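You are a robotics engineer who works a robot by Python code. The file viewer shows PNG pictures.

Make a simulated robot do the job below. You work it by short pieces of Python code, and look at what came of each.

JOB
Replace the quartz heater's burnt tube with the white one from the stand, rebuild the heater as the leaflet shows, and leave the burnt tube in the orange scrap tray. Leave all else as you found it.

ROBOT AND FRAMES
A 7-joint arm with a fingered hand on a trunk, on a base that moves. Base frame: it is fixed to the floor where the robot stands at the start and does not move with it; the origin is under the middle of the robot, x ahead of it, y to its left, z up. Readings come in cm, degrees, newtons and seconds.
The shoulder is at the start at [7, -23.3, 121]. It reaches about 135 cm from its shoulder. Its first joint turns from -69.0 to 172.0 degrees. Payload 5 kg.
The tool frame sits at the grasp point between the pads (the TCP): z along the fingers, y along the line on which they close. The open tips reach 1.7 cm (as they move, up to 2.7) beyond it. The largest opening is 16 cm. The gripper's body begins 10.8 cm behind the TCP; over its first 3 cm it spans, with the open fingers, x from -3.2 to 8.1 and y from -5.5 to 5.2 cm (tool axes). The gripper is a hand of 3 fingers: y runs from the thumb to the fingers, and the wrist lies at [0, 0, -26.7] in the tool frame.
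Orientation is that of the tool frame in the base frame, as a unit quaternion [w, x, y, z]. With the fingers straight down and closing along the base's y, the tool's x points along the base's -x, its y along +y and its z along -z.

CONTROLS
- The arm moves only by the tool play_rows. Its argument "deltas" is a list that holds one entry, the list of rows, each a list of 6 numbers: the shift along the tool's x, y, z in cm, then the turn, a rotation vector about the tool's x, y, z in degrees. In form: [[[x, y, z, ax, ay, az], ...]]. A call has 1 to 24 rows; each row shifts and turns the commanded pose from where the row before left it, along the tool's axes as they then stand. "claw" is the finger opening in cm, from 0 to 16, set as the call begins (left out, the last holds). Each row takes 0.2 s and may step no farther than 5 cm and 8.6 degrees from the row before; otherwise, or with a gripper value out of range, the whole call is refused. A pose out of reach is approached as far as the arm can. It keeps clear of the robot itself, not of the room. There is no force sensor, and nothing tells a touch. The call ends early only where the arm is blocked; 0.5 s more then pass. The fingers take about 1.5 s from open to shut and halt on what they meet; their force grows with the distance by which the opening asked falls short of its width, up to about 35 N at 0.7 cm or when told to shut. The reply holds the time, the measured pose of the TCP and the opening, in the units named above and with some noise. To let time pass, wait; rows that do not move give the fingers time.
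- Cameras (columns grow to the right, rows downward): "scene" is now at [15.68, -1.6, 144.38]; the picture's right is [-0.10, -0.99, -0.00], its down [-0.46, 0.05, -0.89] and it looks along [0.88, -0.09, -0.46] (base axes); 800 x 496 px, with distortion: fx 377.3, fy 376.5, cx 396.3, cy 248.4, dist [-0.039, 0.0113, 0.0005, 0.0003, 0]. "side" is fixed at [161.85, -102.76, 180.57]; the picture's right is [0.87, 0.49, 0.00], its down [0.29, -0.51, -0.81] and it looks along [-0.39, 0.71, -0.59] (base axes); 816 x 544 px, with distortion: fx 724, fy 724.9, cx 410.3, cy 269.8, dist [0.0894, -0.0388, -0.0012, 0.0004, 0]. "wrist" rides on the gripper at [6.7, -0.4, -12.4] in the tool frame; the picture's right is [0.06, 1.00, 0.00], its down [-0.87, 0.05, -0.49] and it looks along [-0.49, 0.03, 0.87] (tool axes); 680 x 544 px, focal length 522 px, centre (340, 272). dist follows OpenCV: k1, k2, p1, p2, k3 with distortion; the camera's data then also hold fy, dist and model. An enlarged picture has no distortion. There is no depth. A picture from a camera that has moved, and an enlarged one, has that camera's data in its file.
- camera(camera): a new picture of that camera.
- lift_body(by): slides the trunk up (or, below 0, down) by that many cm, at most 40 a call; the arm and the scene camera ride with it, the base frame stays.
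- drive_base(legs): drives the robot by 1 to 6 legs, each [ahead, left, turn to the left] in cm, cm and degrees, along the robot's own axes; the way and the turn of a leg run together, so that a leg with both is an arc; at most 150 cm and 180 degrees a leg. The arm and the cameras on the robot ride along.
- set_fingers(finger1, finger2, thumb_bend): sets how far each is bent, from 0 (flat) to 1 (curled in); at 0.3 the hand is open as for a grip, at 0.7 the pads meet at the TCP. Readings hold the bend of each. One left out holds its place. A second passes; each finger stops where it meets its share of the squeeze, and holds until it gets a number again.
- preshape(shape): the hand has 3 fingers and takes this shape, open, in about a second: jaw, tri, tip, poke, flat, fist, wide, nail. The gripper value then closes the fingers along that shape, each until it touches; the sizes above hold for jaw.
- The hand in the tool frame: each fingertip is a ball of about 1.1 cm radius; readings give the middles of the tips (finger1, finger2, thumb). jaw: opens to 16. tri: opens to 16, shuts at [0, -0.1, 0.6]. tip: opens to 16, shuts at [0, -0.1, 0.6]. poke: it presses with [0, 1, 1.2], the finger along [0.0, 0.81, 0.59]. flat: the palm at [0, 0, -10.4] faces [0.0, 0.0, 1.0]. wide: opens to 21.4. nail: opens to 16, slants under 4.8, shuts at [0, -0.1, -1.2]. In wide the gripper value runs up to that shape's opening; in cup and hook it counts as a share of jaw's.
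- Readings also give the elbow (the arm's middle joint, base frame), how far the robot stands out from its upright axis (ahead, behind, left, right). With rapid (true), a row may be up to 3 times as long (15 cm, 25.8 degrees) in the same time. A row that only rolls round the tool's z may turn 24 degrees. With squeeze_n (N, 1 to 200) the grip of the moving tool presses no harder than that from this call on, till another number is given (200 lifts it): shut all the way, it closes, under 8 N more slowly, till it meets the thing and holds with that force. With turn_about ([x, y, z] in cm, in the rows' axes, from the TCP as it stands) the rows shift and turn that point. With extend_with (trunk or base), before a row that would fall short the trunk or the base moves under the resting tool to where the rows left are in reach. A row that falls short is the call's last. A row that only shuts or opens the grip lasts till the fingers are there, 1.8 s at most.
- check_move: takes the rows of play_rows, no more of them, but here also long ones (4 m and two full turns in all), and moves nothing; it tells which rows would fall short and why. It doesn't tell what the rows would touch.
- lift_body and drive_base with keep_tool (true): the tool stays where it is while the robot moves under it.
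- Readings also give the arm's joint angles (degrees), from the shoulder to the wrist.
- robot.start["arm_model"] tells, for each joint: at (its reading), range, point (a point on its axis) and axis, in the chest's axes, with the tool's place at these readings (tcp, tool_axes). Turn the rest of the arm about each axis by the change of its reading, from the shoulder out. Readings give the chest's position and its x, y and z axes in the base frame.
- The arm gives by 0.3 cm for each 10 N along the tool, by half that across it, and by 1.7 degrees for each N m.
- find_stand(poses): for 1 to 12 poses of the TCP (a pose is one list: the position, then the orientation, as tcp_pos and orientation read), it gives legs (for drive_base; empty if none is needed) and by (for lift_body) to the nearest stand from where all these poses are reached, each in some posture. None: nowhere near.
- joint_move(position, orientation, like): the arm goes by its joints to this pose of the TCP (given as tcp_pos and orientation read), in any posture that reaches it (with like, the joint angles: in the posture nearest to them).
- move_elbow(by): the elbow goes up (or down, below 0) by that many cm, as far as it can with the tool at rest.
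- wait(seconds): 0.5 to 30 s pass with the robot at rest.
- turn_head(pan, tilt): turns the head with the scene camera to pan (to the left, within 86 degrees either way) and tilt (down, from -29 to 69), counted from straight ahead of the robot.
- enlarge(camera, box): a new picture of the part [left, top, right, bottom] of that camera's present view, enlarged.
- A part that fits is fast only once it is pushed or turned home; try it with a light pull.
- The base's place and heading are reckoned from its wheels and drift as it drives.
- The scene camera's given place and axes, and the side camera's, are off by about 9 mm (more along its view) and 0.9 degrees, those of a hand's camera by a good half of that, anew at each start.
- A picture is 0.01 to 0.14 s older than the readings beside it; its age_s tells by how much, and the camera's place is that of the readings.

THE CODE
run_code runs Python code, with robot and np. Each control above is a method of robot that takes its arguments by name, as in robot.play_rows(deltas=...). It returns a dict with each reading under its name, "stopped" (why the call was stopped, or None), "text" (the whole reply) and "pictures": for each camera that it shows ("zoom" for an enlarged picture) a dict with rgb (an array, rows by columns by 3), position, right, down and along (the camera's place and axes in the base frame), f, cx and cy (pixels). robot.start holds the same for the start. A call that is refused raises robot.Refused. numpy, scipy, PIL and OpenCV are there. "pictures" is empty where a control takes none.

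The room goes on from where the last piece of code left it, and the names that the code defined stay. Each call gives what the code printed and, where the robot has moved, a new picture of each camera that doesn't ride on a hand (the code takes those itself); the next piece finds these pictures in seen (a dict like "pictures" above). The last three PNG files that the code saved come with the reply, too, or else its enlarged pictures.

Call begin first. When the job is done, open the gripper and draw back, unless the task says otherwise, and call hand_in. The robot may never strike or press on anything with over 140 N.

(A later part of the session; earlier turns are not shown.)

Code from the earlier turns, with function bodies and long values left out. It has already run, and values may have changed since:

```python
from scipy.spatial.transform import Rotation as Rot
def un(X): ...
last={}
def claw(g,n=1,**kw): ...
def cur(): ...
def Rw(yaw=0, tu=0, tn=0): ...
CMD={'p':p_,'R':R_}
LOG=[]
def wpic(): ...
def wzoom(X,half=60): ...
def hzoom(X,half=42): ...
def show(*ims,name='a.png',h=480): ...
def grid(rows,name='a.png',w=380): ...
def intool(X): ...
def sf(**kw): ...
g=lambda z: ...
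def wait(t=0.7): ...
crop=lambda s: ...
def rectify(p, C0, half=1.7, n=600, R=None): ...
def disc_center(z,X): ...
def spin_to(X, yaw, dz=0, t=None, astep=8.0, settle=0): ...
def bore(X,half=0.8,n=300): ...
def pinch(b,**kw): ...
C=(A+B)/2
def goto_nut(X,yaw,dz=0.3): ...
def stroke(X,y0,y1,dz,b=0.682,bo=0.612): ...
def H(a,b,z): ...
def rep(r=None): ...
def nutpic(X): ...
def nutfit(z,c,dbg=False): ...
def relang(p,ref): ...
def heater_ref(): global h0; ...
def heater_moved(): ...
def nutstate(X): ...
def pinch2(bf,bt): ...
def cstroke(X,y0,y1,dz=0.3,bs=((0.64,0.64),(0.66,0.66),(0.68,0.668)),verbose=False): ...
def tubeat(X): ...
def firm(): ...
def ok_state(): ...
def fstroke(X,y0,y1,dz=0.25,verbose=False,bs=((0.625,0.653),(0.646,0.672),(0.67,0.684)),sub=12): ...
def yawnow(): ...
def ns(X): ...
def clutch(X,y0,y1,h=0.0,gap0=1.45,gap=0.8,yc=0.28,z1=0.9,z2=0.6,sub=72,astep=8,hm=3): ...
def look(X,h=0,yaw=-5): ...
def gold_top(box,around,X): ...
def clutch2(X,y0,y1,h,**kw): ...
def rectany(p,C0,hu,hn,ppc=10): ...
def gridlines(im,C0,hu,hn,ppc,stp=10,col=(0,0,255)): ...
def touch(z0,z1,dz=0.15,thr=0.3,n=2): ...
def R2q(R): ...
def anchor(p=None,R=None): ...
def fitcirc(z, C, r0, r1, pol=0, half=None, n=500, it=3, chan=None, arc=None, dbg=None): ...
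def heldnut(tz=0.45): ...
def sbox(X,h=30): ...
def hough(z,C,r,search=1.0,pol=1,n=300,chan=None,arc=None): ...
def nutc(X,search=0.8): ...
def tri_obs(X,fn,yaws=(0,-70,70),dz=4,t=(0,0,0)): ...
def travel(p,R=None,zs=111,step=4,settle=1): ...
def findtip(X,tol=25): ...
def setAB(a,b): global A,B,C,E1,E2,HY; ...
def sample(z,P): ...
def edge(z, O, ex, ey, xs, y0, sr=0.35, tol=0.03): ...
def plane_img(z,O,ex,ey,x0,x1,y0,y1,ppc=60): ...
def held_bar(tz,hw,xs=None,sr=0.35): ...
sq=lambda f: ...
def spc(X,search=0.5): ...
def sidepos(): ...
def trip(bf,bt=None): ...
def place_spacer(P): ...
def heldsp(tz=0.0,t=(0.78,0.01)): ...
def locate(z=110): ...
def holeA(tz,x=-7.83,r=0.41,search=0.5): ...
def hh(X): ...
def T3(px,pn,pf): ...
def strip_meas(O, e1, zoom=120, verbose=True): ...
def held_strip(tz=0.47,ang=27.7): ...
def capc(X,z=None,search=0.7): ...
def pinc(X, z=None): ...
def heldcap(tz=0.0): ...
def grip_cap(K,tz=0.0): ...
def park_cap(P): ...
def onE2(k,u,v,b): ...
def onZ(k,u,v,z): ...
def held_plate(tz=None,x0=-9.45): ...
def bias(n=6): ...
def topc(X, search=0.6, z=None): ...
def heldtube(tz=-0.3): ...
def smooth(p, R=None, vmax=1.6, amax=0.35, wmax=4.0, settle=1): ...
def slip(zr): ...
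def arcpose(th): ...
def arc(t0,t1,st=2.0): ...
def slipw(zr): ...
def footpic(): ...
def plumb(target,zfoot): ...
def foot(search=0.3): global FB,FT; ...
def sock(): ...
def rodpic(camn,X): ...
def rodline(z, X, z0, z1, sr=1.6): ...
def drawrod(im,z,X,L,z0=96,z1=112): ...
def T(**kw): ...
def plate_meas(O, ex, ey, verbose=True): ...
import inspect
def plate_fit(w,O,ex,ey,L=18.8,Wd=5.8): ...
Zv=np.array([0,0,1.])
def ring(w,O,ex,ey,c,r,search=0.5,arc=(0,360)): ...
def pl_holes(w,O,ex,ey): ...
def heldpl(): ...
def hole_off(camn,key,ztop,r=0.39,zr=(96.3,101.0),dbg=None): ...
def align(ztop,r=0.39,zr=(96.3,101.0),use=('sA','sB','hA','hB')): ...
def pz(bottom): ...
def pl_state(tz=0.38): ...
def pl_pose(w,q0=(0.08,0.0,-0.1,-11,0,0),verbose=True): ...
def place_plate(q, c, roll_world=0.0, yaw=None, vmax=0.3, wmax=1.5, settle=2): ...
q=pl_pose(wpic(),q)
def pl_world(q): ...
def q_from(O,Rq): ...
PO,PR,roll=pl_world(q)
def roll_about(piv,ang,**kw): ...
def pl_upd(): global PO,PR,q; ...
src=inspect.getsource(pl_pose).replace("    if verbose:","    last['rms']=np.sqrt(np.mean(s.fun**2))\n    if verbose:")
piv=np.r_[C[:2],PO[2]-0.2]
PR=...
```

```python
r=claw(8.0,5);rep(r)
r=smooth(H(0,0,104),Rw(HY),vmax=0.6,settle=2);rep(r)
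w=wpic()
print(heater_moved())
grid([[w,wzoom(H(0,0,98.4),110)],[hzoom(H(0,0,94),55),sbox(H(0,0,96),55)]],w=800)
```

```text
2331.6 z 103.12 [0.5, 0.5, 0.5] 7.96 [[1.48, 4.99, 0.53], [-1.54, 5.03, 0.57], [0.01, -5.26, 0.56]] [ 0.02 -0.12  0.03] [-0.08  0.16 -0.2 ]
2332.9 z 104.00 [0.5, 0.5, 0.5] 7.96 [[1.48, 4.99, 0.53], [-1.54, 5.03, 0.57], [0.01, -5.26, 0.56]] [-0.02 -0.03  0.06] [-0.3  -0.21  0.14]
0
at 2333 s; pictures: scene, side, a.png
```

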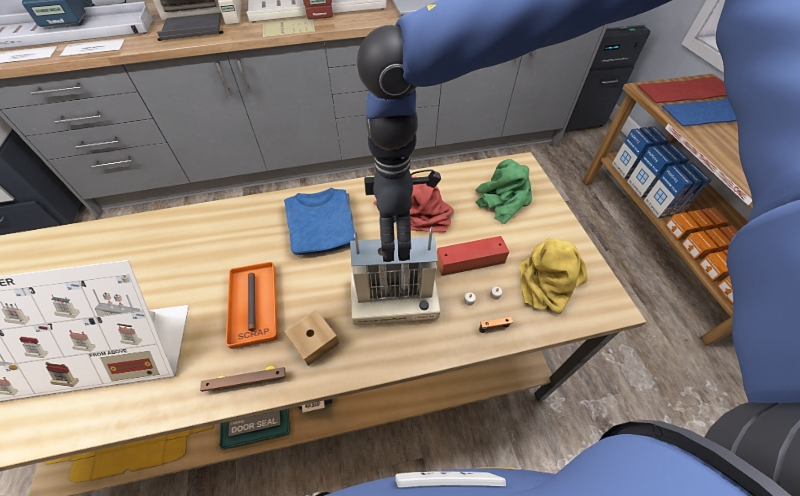

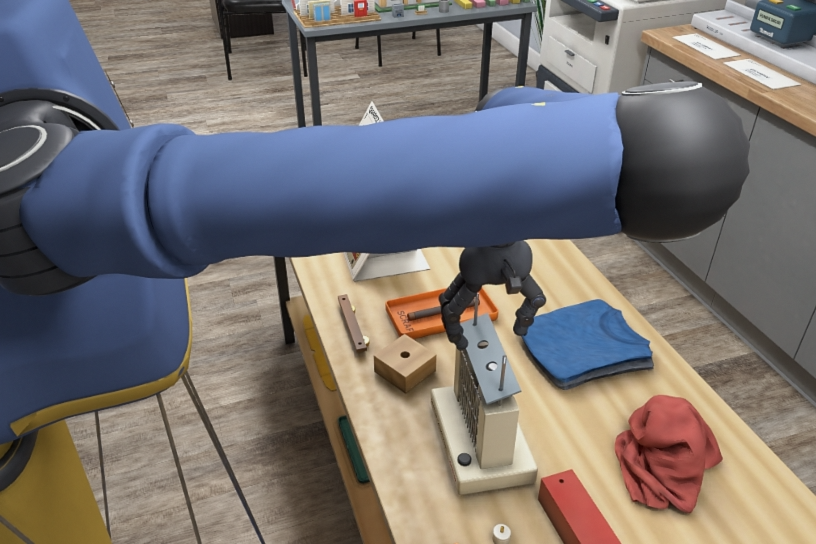

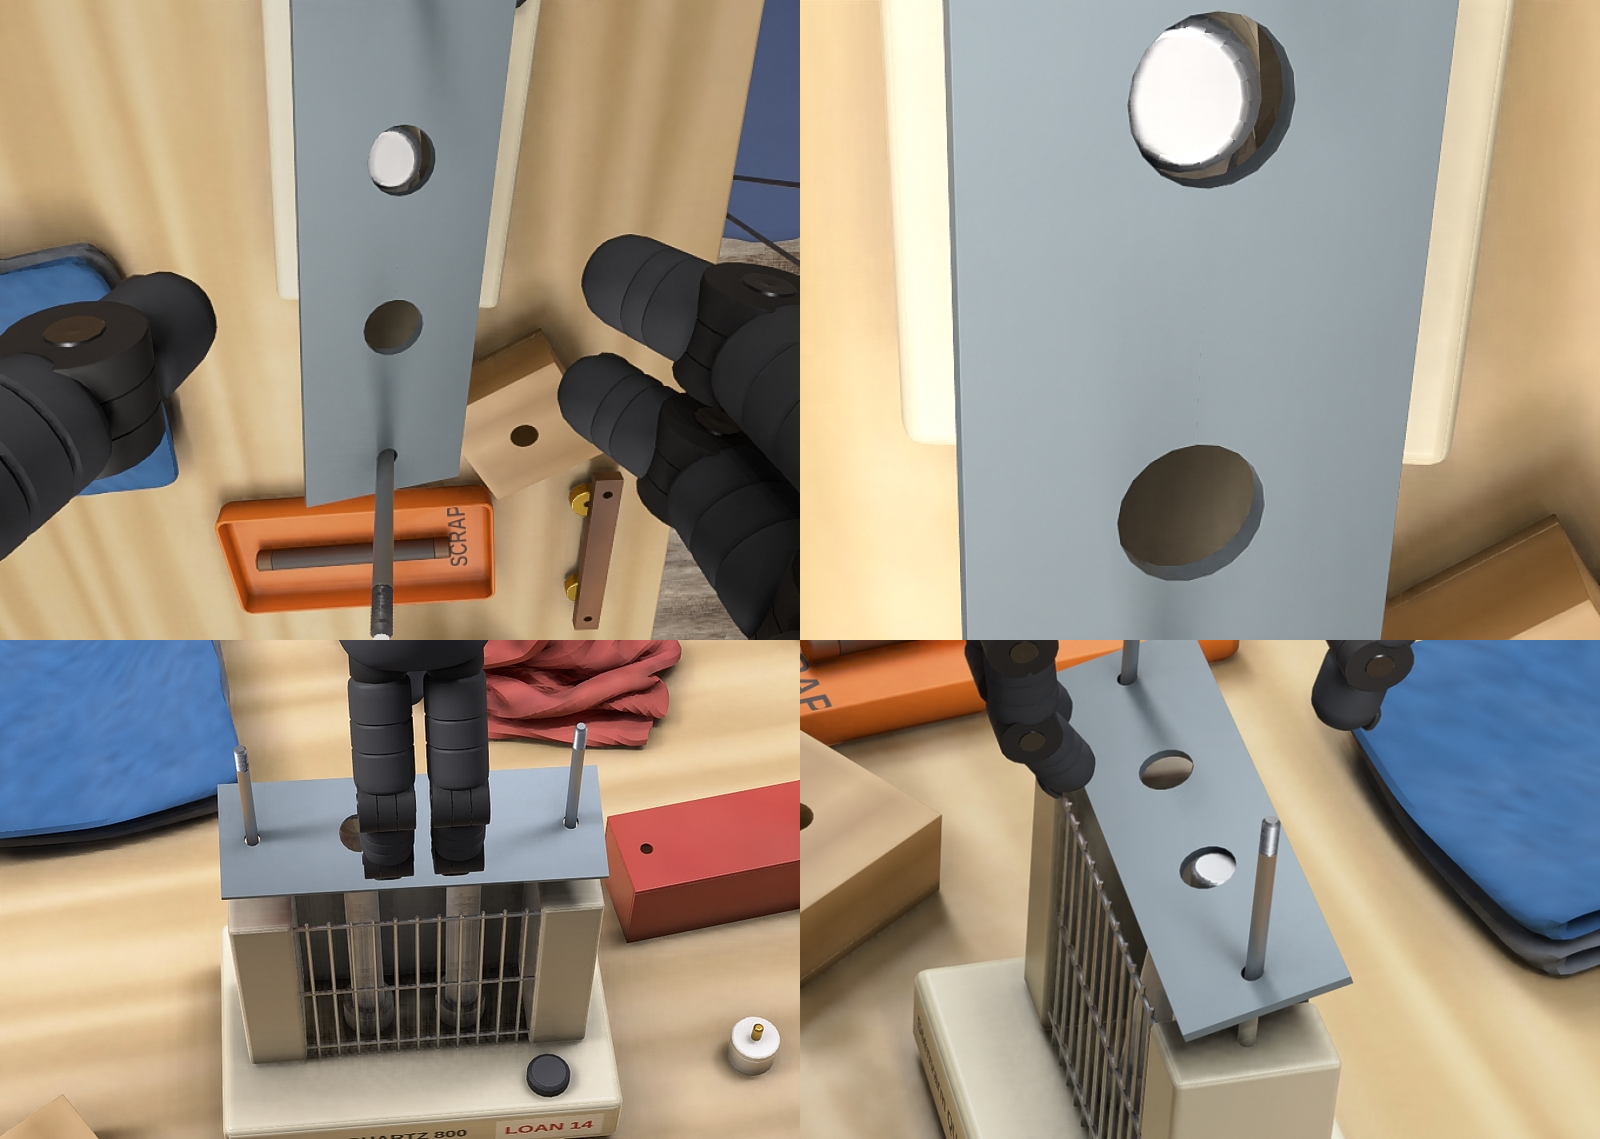

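```python
r=smooth(H(0,0,110),Rw(HY),vmax=1.5,settle=1)
r=smooth(H(-8,0,110),Rw(HY),vmax=1.5,settle=2)
a=wzoom(H(-2.62,0,98.4),70);b=wzoom(H(2.62,0,98.4),70)
grid([[a,b],[hzoom(H(0,0,92),45),sbox(H(0,0,95),45)]],w=800)
```

```text
at 2338 s; pictures: scene, side, a.png
```

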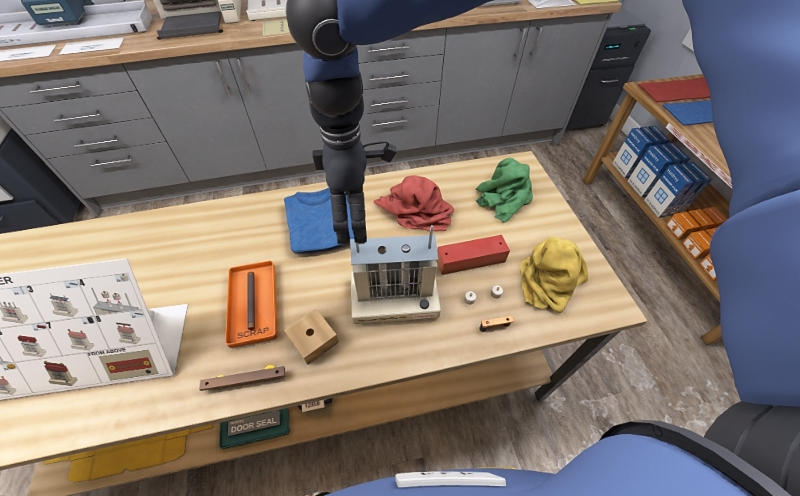

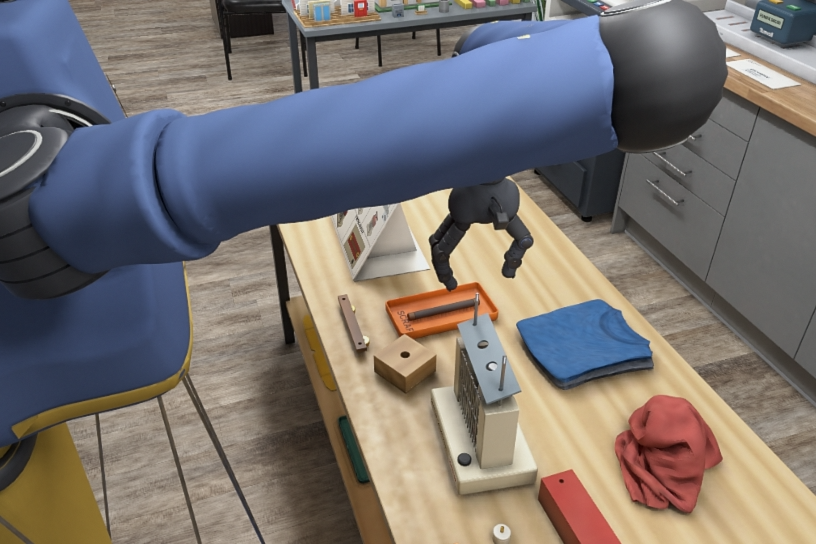

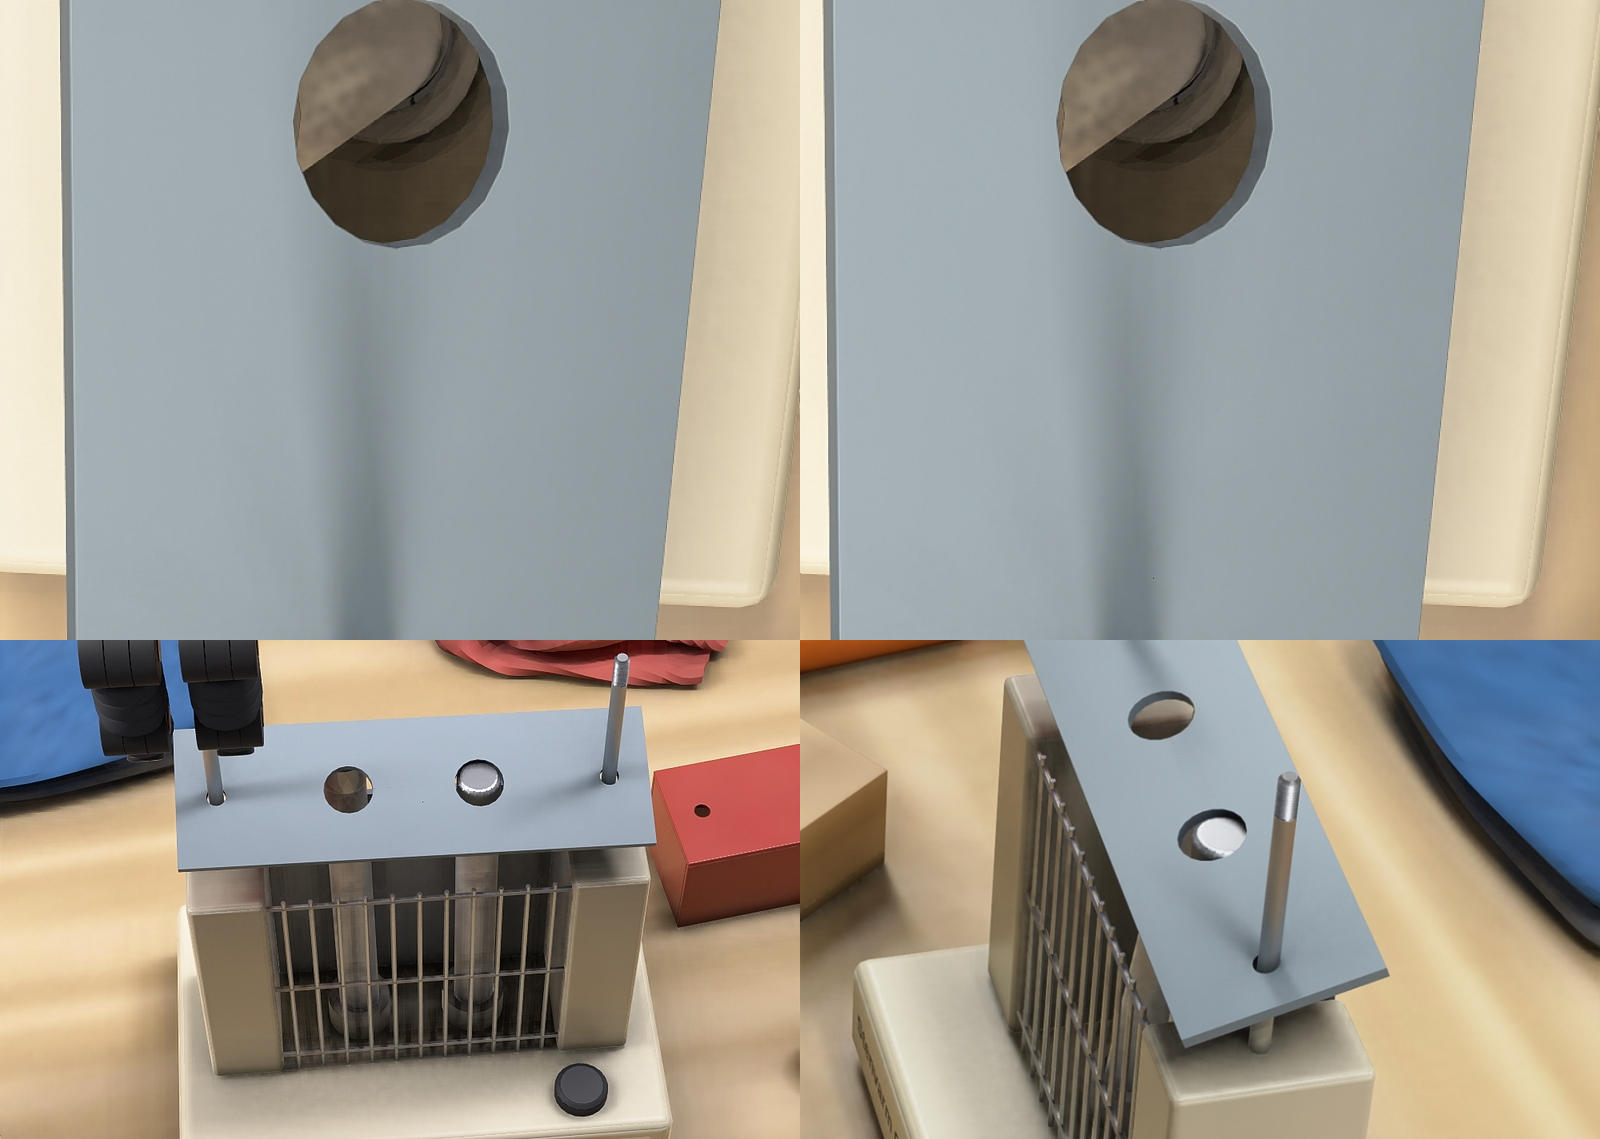

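```python
def Rroll(a): return Rw(HY)@Rot.from_euler('x',a,degrees=True).as_matrix()
r=smooth(H(0,0,110),Rw(HY),vmax=1.5,settle=1);anchor()
PR=Rroll(18);PO=H(0,0,98.4)
r=smooth(PO-PR[:,2]*4.5,PR,vmax=1.0,wmax=2.5,settle=3);rep(r)
w=pl_upd();w=pl_upd()
show(w,sbox(H(0,0,99),45),h=600)
```

```text
anchor [ 0.12 -0.13 -0.03] [-0.22 -0.07  0.04] [108.7, 32.9, -111.3, 122.7, -72.7, 7.2, 5.2]
2346.1 z 102.68 [0.5, 0.5, 0.5] 7.97 [[1.48, 4.99, 0.53], [-1.54, 5.03, 0.57], [0.01, -5.26, 0.56]] [-0.18 -0.11 -0.03] [-0.11  0.18 -0.11]
plate in tool [ 0.05 -0.02  4.46  0.62 -1.46  0.26] rms 0.004 at [ 0.05  0.01 98.45] roll 18.6 tips [[1.35, 4.96, -4.01], [-1.67, 5.02, -3.9], [-0.17, -5.28, -3.84]]
plate in tool [ 0.05 -0.02  4.45  0.62 -1.46  0.24] rms 0.003 at [ 0.05  0.01 98.45] roll 18.6 tips [[1.35, 4.96, -4.01], [-1.67, 5.02, -3.9], [-0.17, -5.28, -3.84]]
at 2346 s; pictures: scene, side, a.png
```

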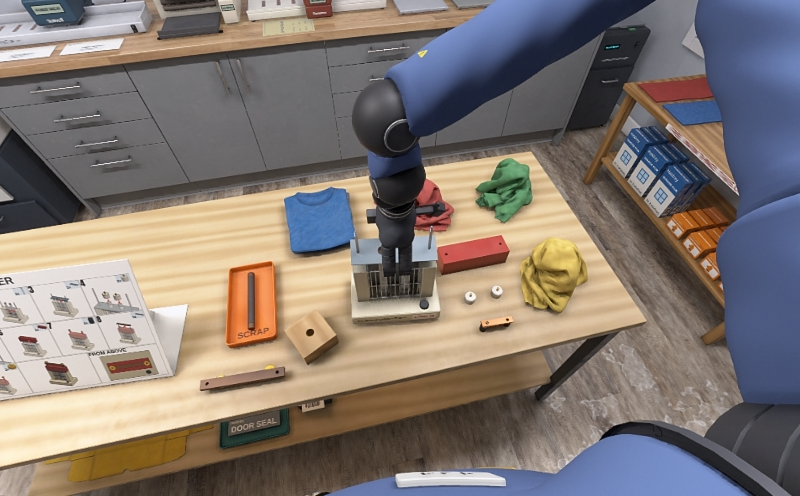

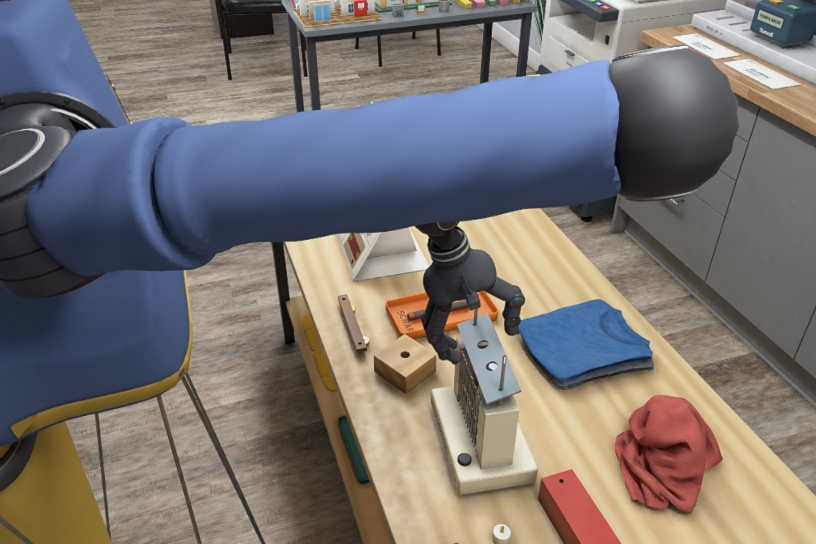

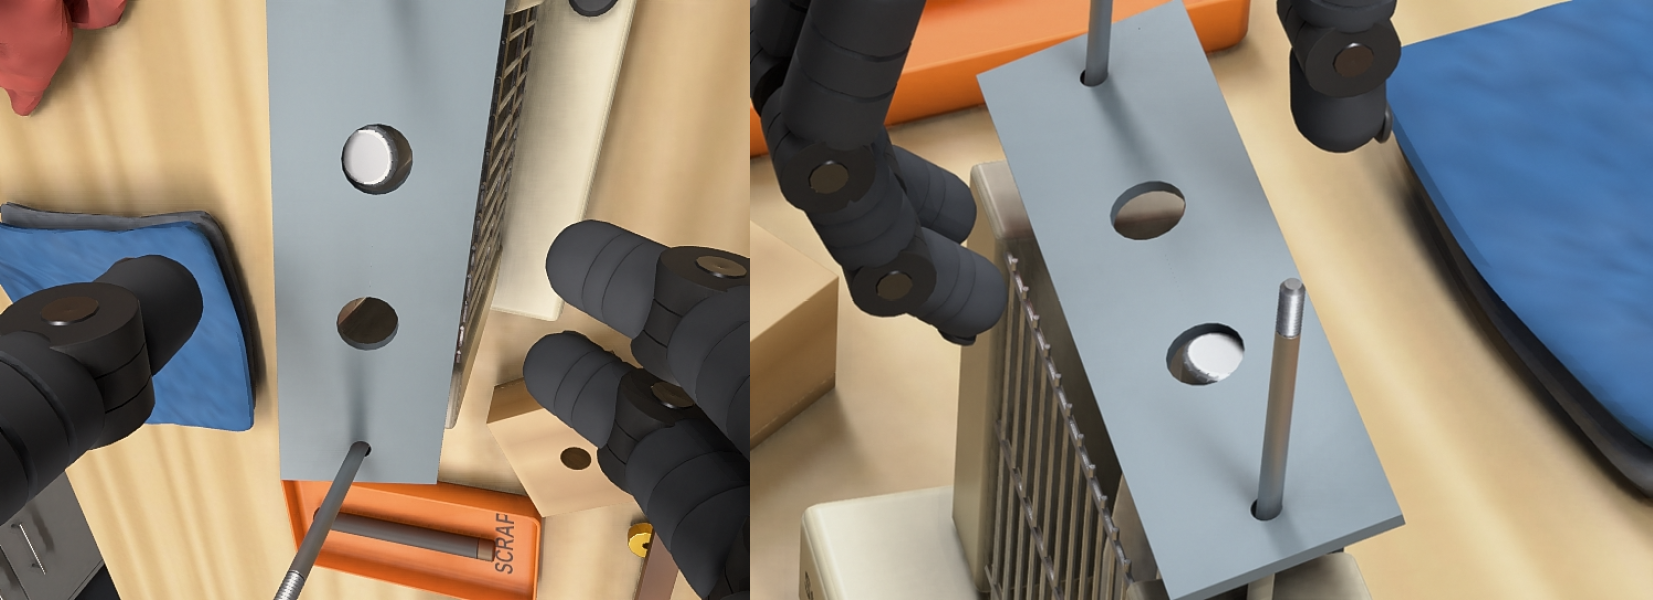

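```python
r=smooth(H(-2.6,0,106),Rw(HY),vmax=1.2,wmax=3,settle=1)
sf(finger1=0.35,finger2=0.35,thumb_bend=0.65);wait(0.6);rep()
TT=np.array([0,last['r']['fingertips'][2][1],last['r']['fingertips'][2][2]])
Rn=Rroll(-10)
def thumb_at(b,z,a=-2.6,**kw): return smooth(H(a,b,z)-Rn@TT,Rn,**kw)
r=thumb_at(5.6,103,vmax=1.2,wmax=3)
r=thumb_at(5.6,96.7,vmax=0.8);rep(r)
r=thumb_at(4.3,96.7,vmax=0.4,settle=2);rep(r)
grid([[wpic(),sbox(H(-2,1,98),36)]],w=900)
```

```text
{'finger1': 0.35, 'finger2': 0.35, 'thumb_bend': 0.65} 2349.5 [0.35, 0.35, 0.65] [[1.47, 8.01, 0.56], [-1.54, 8.05, 0.57], [0.0, -2.26, 0.47]] err [-0.03  0.05  0.02]
2350.1 z 106.00 [0.35, 0.35, 0.65] 8.84 [[1.49, 8.06, 0.51], [-1.54, 8.05, 0.57], [0.0, -2.26, 0.47]] [-0.03  0.05  0.02] [ 0.03 -0.11 -0.11]
2354.8 z 97.56 [0.35, 0.35, 0.65] 8.84 [[1.49, 8.06, 0.51], [-1.51, 8.13, 0.56], [0.0, -2.26, 0.47]] [-0.03 -0.    0.01] [ 0.06  0.12 -0.06]
2356.7 z 97.56 [0.35, 0.35, 0.65] 8.84 [[1.49, 8.06, 0.51], [-1.51, 8.13, 0.56], [0.0, -2.26, 0.47]] [0.12 0.12 0.1 ] [ 0.06  0.12 -0.06]
at 2357 s; pictures: scene, side, a.png
```

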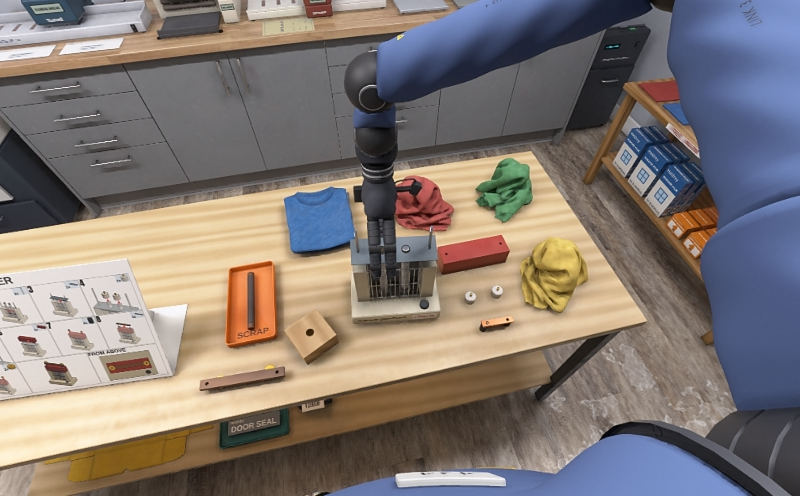

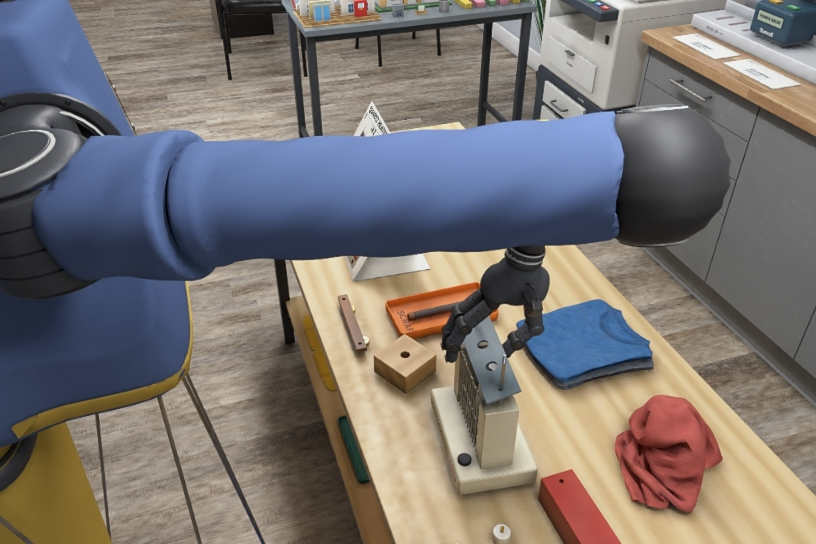

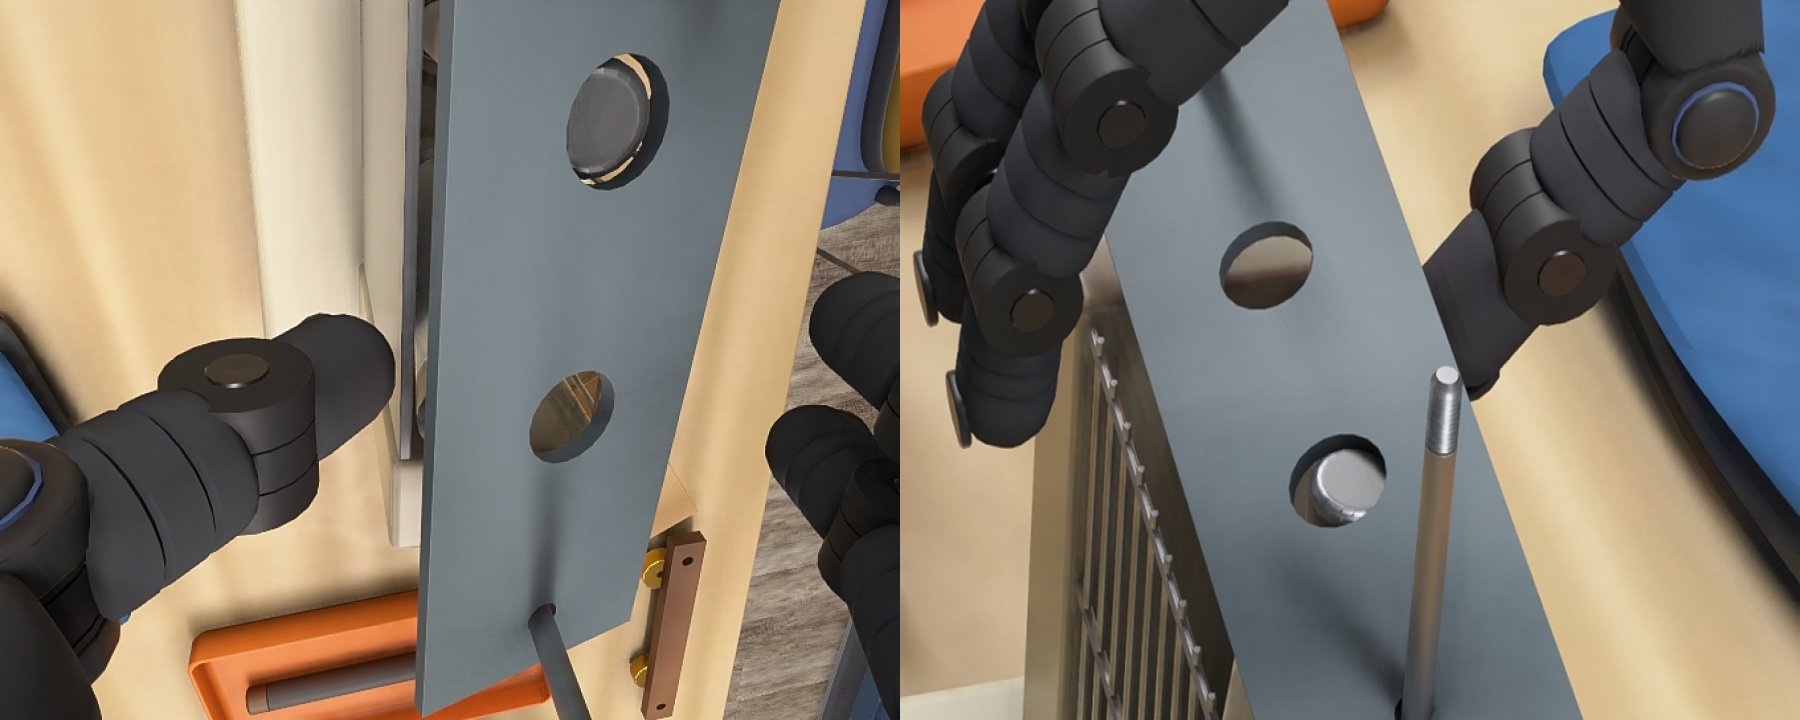

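```python
ims=[]
for b_ in (3.8,3.4,3.0):
    r=thumb_at(b_,96.7,vmax=0.25,settle=3);rep(r);ims.append([wzoom(H(-2.6,1.2,98),110),sbox(H(-2,0.5,99),26)])
print(heater_moved())
grid([[i[0] for i in ims],[i[1] for i in ims]],w=600)
```

```text
2358.1 z 97.56 [0.35, 0.35, 0.65] 8.84 [[1.49, 8.06, 0.51], [-1.51, 8.13, 0.56], [0.0, -2.26, 0.47]] [-0.06  0.02  0.09] [ 0.06  0.12 -0.06]
2359.4 z 97.56 [0.35, 0.35, 0.65] 8.84 [[1.49, 8.06, 0.51], [-1.51, 8.13, 0.56], [0.0, -2.26, 0.47]] [-0.05  0.05  0.02] [ 0.06  0.12 -0.06]
2360.7 z 97.56 [0.35, 0.35, 0.65] 8.84 [[1.49, 8.06, 0.51], [-1.51, 8.13, 0.56], [0.0, -2.26, 0.47]] [-0.02 -0.01 -0.04] [ 0.06  0.12 -0.06]
0
at 2361 s; pictures: scene, side, a.png
```

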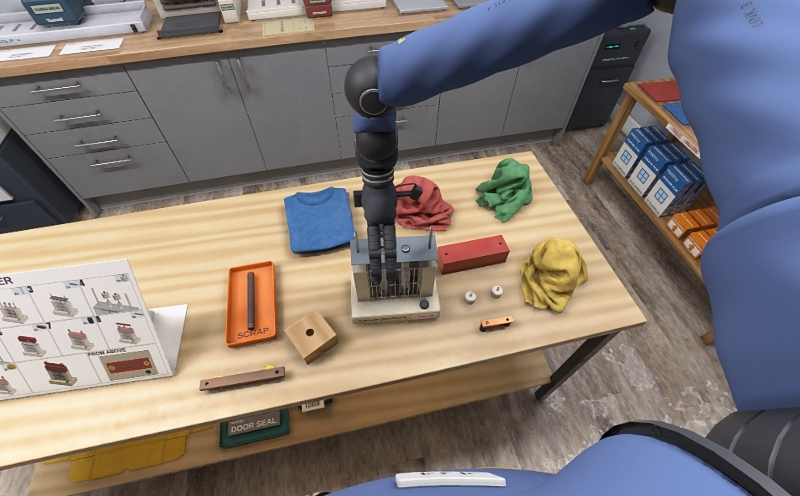

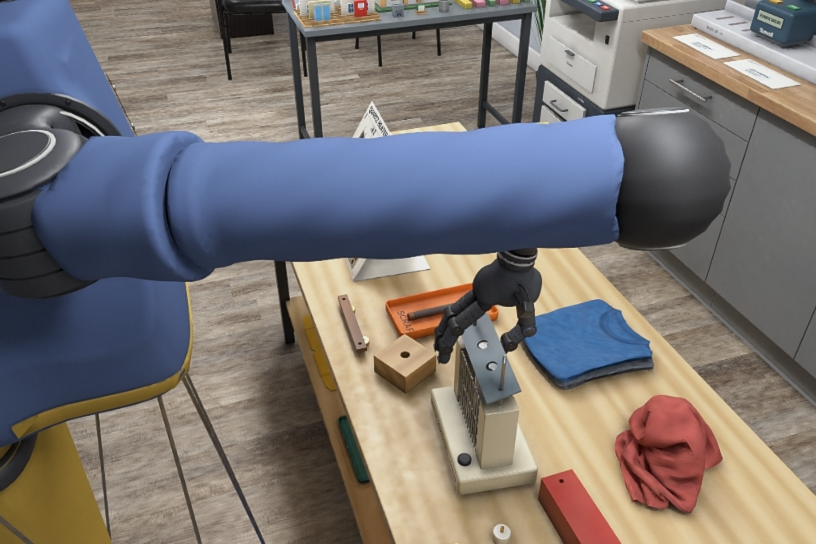

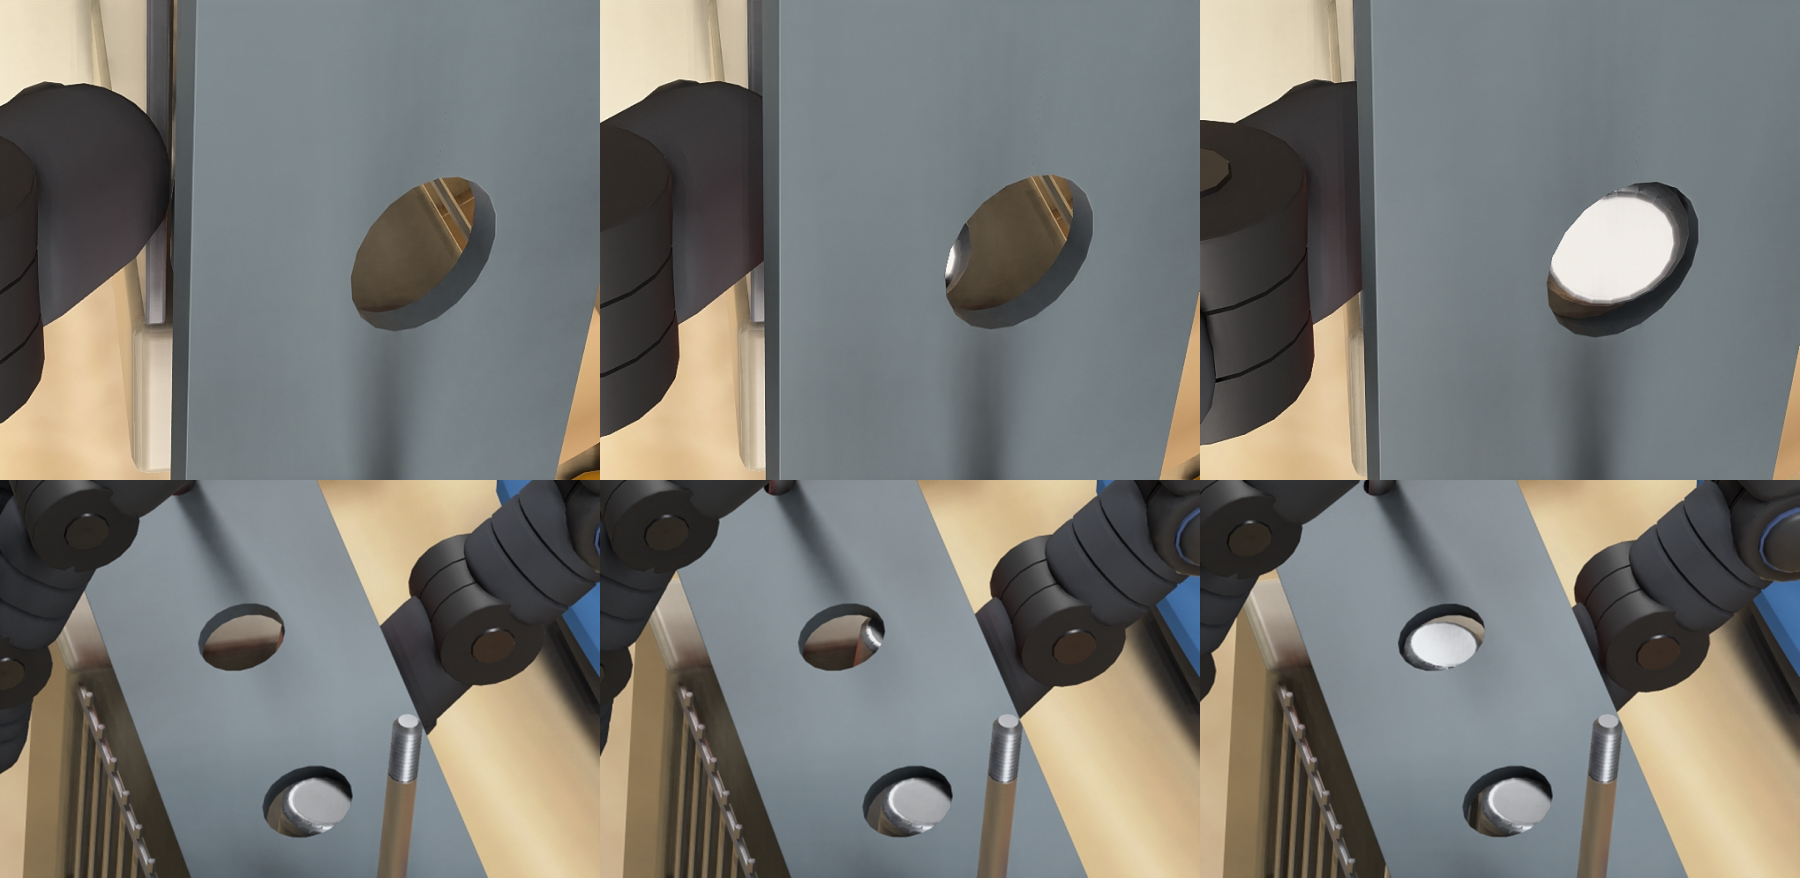

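```python
r=thumb_at(5.6,96.7,vmax=0.6)
r=thumb_at(5.6,104,vmax=1.2)
r=claw(8.0,8);rep(r)
r=smooth(PO-PR[:,2]*5.5,PR,vmax=1.0,wmax=3,settle=1);anchor()
w=pl_upd()
r=smooth(PO-PR[:,2]*2.0+PR[:,1]*0.07,PR,vmax=0.7,settle=2);w=pl_upd()
r=claw(7.0,4)
r=smooth(PO-PR[:,2]*0.45+PR[:,1]*0.07,PR,vmax=0.4,settle=2);rep(r);w=pl_upd()
show(w,sbox(H(0,0,99),45),h=600)
```

```text
2366.7 z 104.86 [0.5, 0.5, 0.5] 7.96 [[1.53, 5.23, 0.62], [-1.56, 5.1, 0.67], [-0.01, -5.16, 0.52]] [-0.11 -0.03 -0.06] [ 0.06  0.12 -0.06]
anchor [0.   0.06 0.  ] [-0.18 -0.14 -0.04] [106.3, 29.4, -118.6, 133.6, -70.1, -21.4, 18.2]
plate in tool [-0.09 -0.03  5.49 -0.24  0.05  0.03] rms 0.004 at [-0.03  0.03 98.47] roll 18.4 tips [[1.62, 5.28, -4.84], [-1.47, 5.15, -4.8], [0.08, -5.11, -4.99]]
plate in tool [-0.02  0.    1.99 -0.3   0.01  0.07] rms 0.004 at [-0.05 -0.04 98.46] roll 18.1 tips [[1.56, 5.23, -1.34], [-1.54, 5.11, -1.29], [0.0, -5.16, -1.5]]
2378.2 z 98.87 [0.53, 0.53, 0.52] 7.01 [[1.51, 4.5, 0.61], [-1.53, 4.48, 0.65], [0.02, -4.71, 0.53]] [ 0.01 -0.01 -0.07] [-0.29 -0.02 -0.03]
plate in tool [ 0.01 -0.11  0.47  0.34  0.07  0.  ] rms 0.003 at [-0.04  0.   98.46] roll 18.4 tips [[1.5, 4.61, 0.12], [-1.54, 4.59, 0.15], [0.01, -4.6, 0.09]]
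at 2378 s; pictures: scene, side, a.png
```

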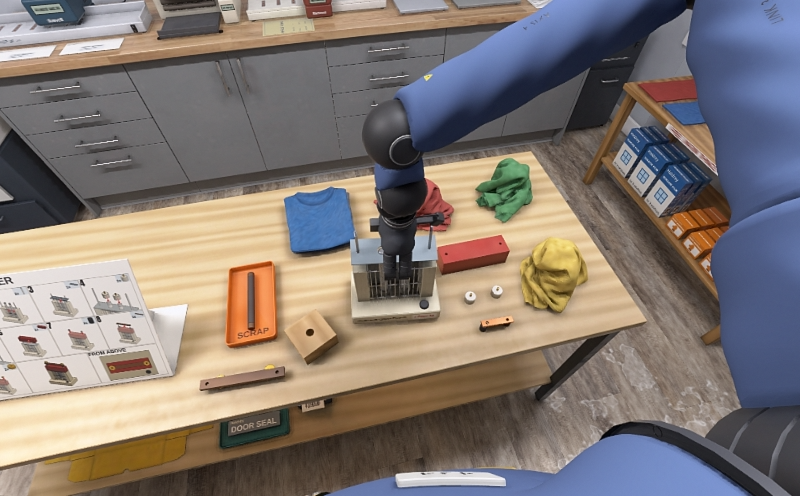

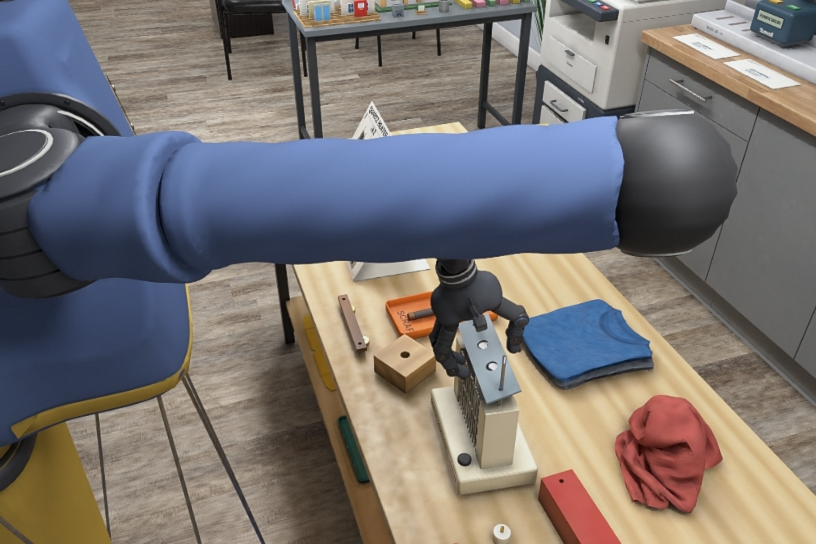

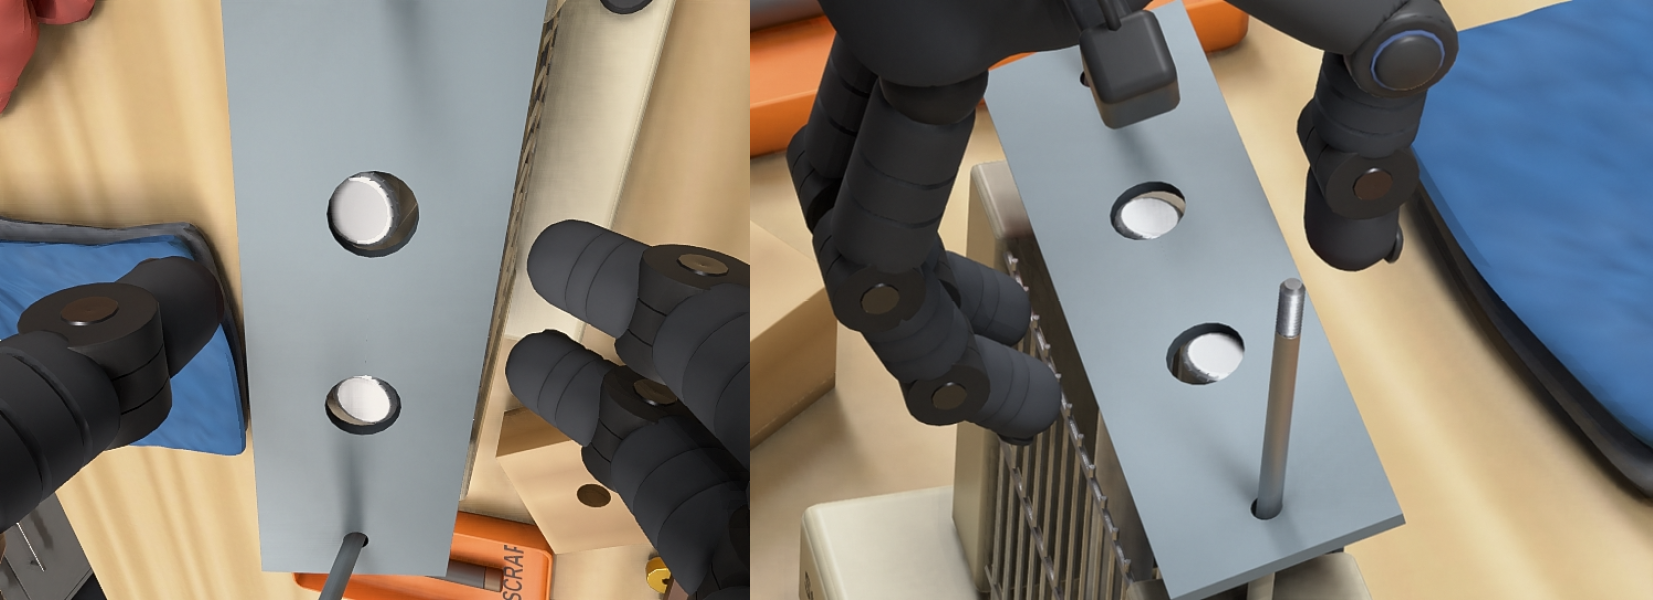

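```python
r=smooth(CMD['p']+CMD['R'][:,2]*0.05-CMD['R'][:,1]*0.03,vmax=0.3,settle=2);pl_upd()
for gq in (6.3,5.95,5.6,5.25):
    r=claw(gq,4);w=pl_upd()
rep()
MP=PO+0.2*PR[:,2];print('mid',hh(MP))
def plate_to(c,roll,vmax=0.3,wmax=1.5,settle=1):
    # mid-plane centre of the held plate to c, with this roll and no pitch
    global PO,PR
    Rq=Rot.from_rotvec(np.radians(q[3:])).as_matrix();Rd=Rroll(roll)@Rq.T;m=q[:3]+0.2*Rq[:,2]
    r=smooth(c-Rd@m,Rd,vmax=vmax,wmax=wmax,settle=settle);PO,PR,_=pl_world(q);w=pl_upd();print('     err',un(LOG[-1][:3]),un(LOG[-1][3:]));return w
for roll,dz in ((14,0.15),(8,0.35),(0,0.5)):
    w=plate_to(MP+dz*Zv,roll)
    if abs(q[2]-0.45)>0.2 or abs(q[3])>4: print('STOP');break
show(w,sbox(H(0,0,99),45),h=600)
```

```text
plate in tool [-0.   -0.08  0.43  0.32  0.07  0.  ] rms 0.004 at [-0.05  0.   98.45] roll 18.4 tips [[1.51, 4.58, 0.16], [-1.53, 4.56, 0.2], [0.02, -4.63, 0.13]]
plate in tool [ 0.   -0.09  0.44  0.31  0.16 -0.02] rms 0.003 at [-0.05  0.02 98.44] roll 18.4 tips [[1.47, 4.29, 0.17], [-1.51, 4.33, 0.23], [-0.04, -4.41, 0.02]]
plate in tool [-0.   -0.08  0.44  0.32  0.21 -0.05] rms 0.002 at [-0.05  0.01 98.44] roll 18.4 tips [[1.48, 4.12, 0.17], [-1.51, 4.13, 0.12], [0.01, -4.04, 0.04]]
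plate in tool [ 0.   -0.07  0.44  0.52  0.28 -0.07] rms 0.002 at [-0.05 -0.   98.43] roll 18.6 tips [[1.56, 4.0, 0.25], [-1.58, 3.96, 0.22], [0.03, -4.09, 0.11]]
plate in tool [-0.   -0.09  0.42  0.17  0.31 -0.06] rms 0.004 at [-0.05  0.01 98.45] roll 18.2 tips [[1.54, 3.76, 0.2], [-1.5, 3.75, 0.12], [0.03, -3.86, 0.06]]
2384.0 z 98.83 [0.57, 0.57, 0.56] 5.38 [[1.54, 3.67, 0.63], [-1.5, 3.67, 0.56], [0.02, -3.95, 0.47]] [ 0.   -0.02 -0.08] [-0.29 -0.02 -0.03]
mid [-0.06  0.07 98.26]
plate in tool [-0.01 -0.06  0.42  0.6   0.2  -0.06] rms 0.005 at [-0.06 -0.01 98.6 ] roll 14.4 tips [[1.54, 3.73, 0.17], [-1.5, 3.73, 0.09], [0.03, -3.89, 0.09]]
     err [-0.09 -0.03  0.05] [0.22 0.03 0.14]
plate in tool [ 0.   -0.04  0.42  0.31  0.59 -0.11] rms 0.005 at [-0.05  0.02 98.81] roll 7.7 tips [[1.53, 3.71, 0.2], [-1.51, 3.71, 0.1], [0.02, -3.91, 0.07]]
     err [ 0.06  0.02 -0.06] [0.03 0.23 0.11]
plate in tool [ 0.01 -0.03  0.43  0.26  0.19 -0.34] rms 0.004 at [-0.05  0.06 98.95] roll -0.0 tips [[1.5, 3.71, 0.18], [-1.49, 3.81, 0.21], [0.03, -3.92, 0.05]]
     err [ 0.01  0.13 -0.08] [-0.08  0.36 -0.26]
at 2390 s; pictures: scene, side, a.png
```

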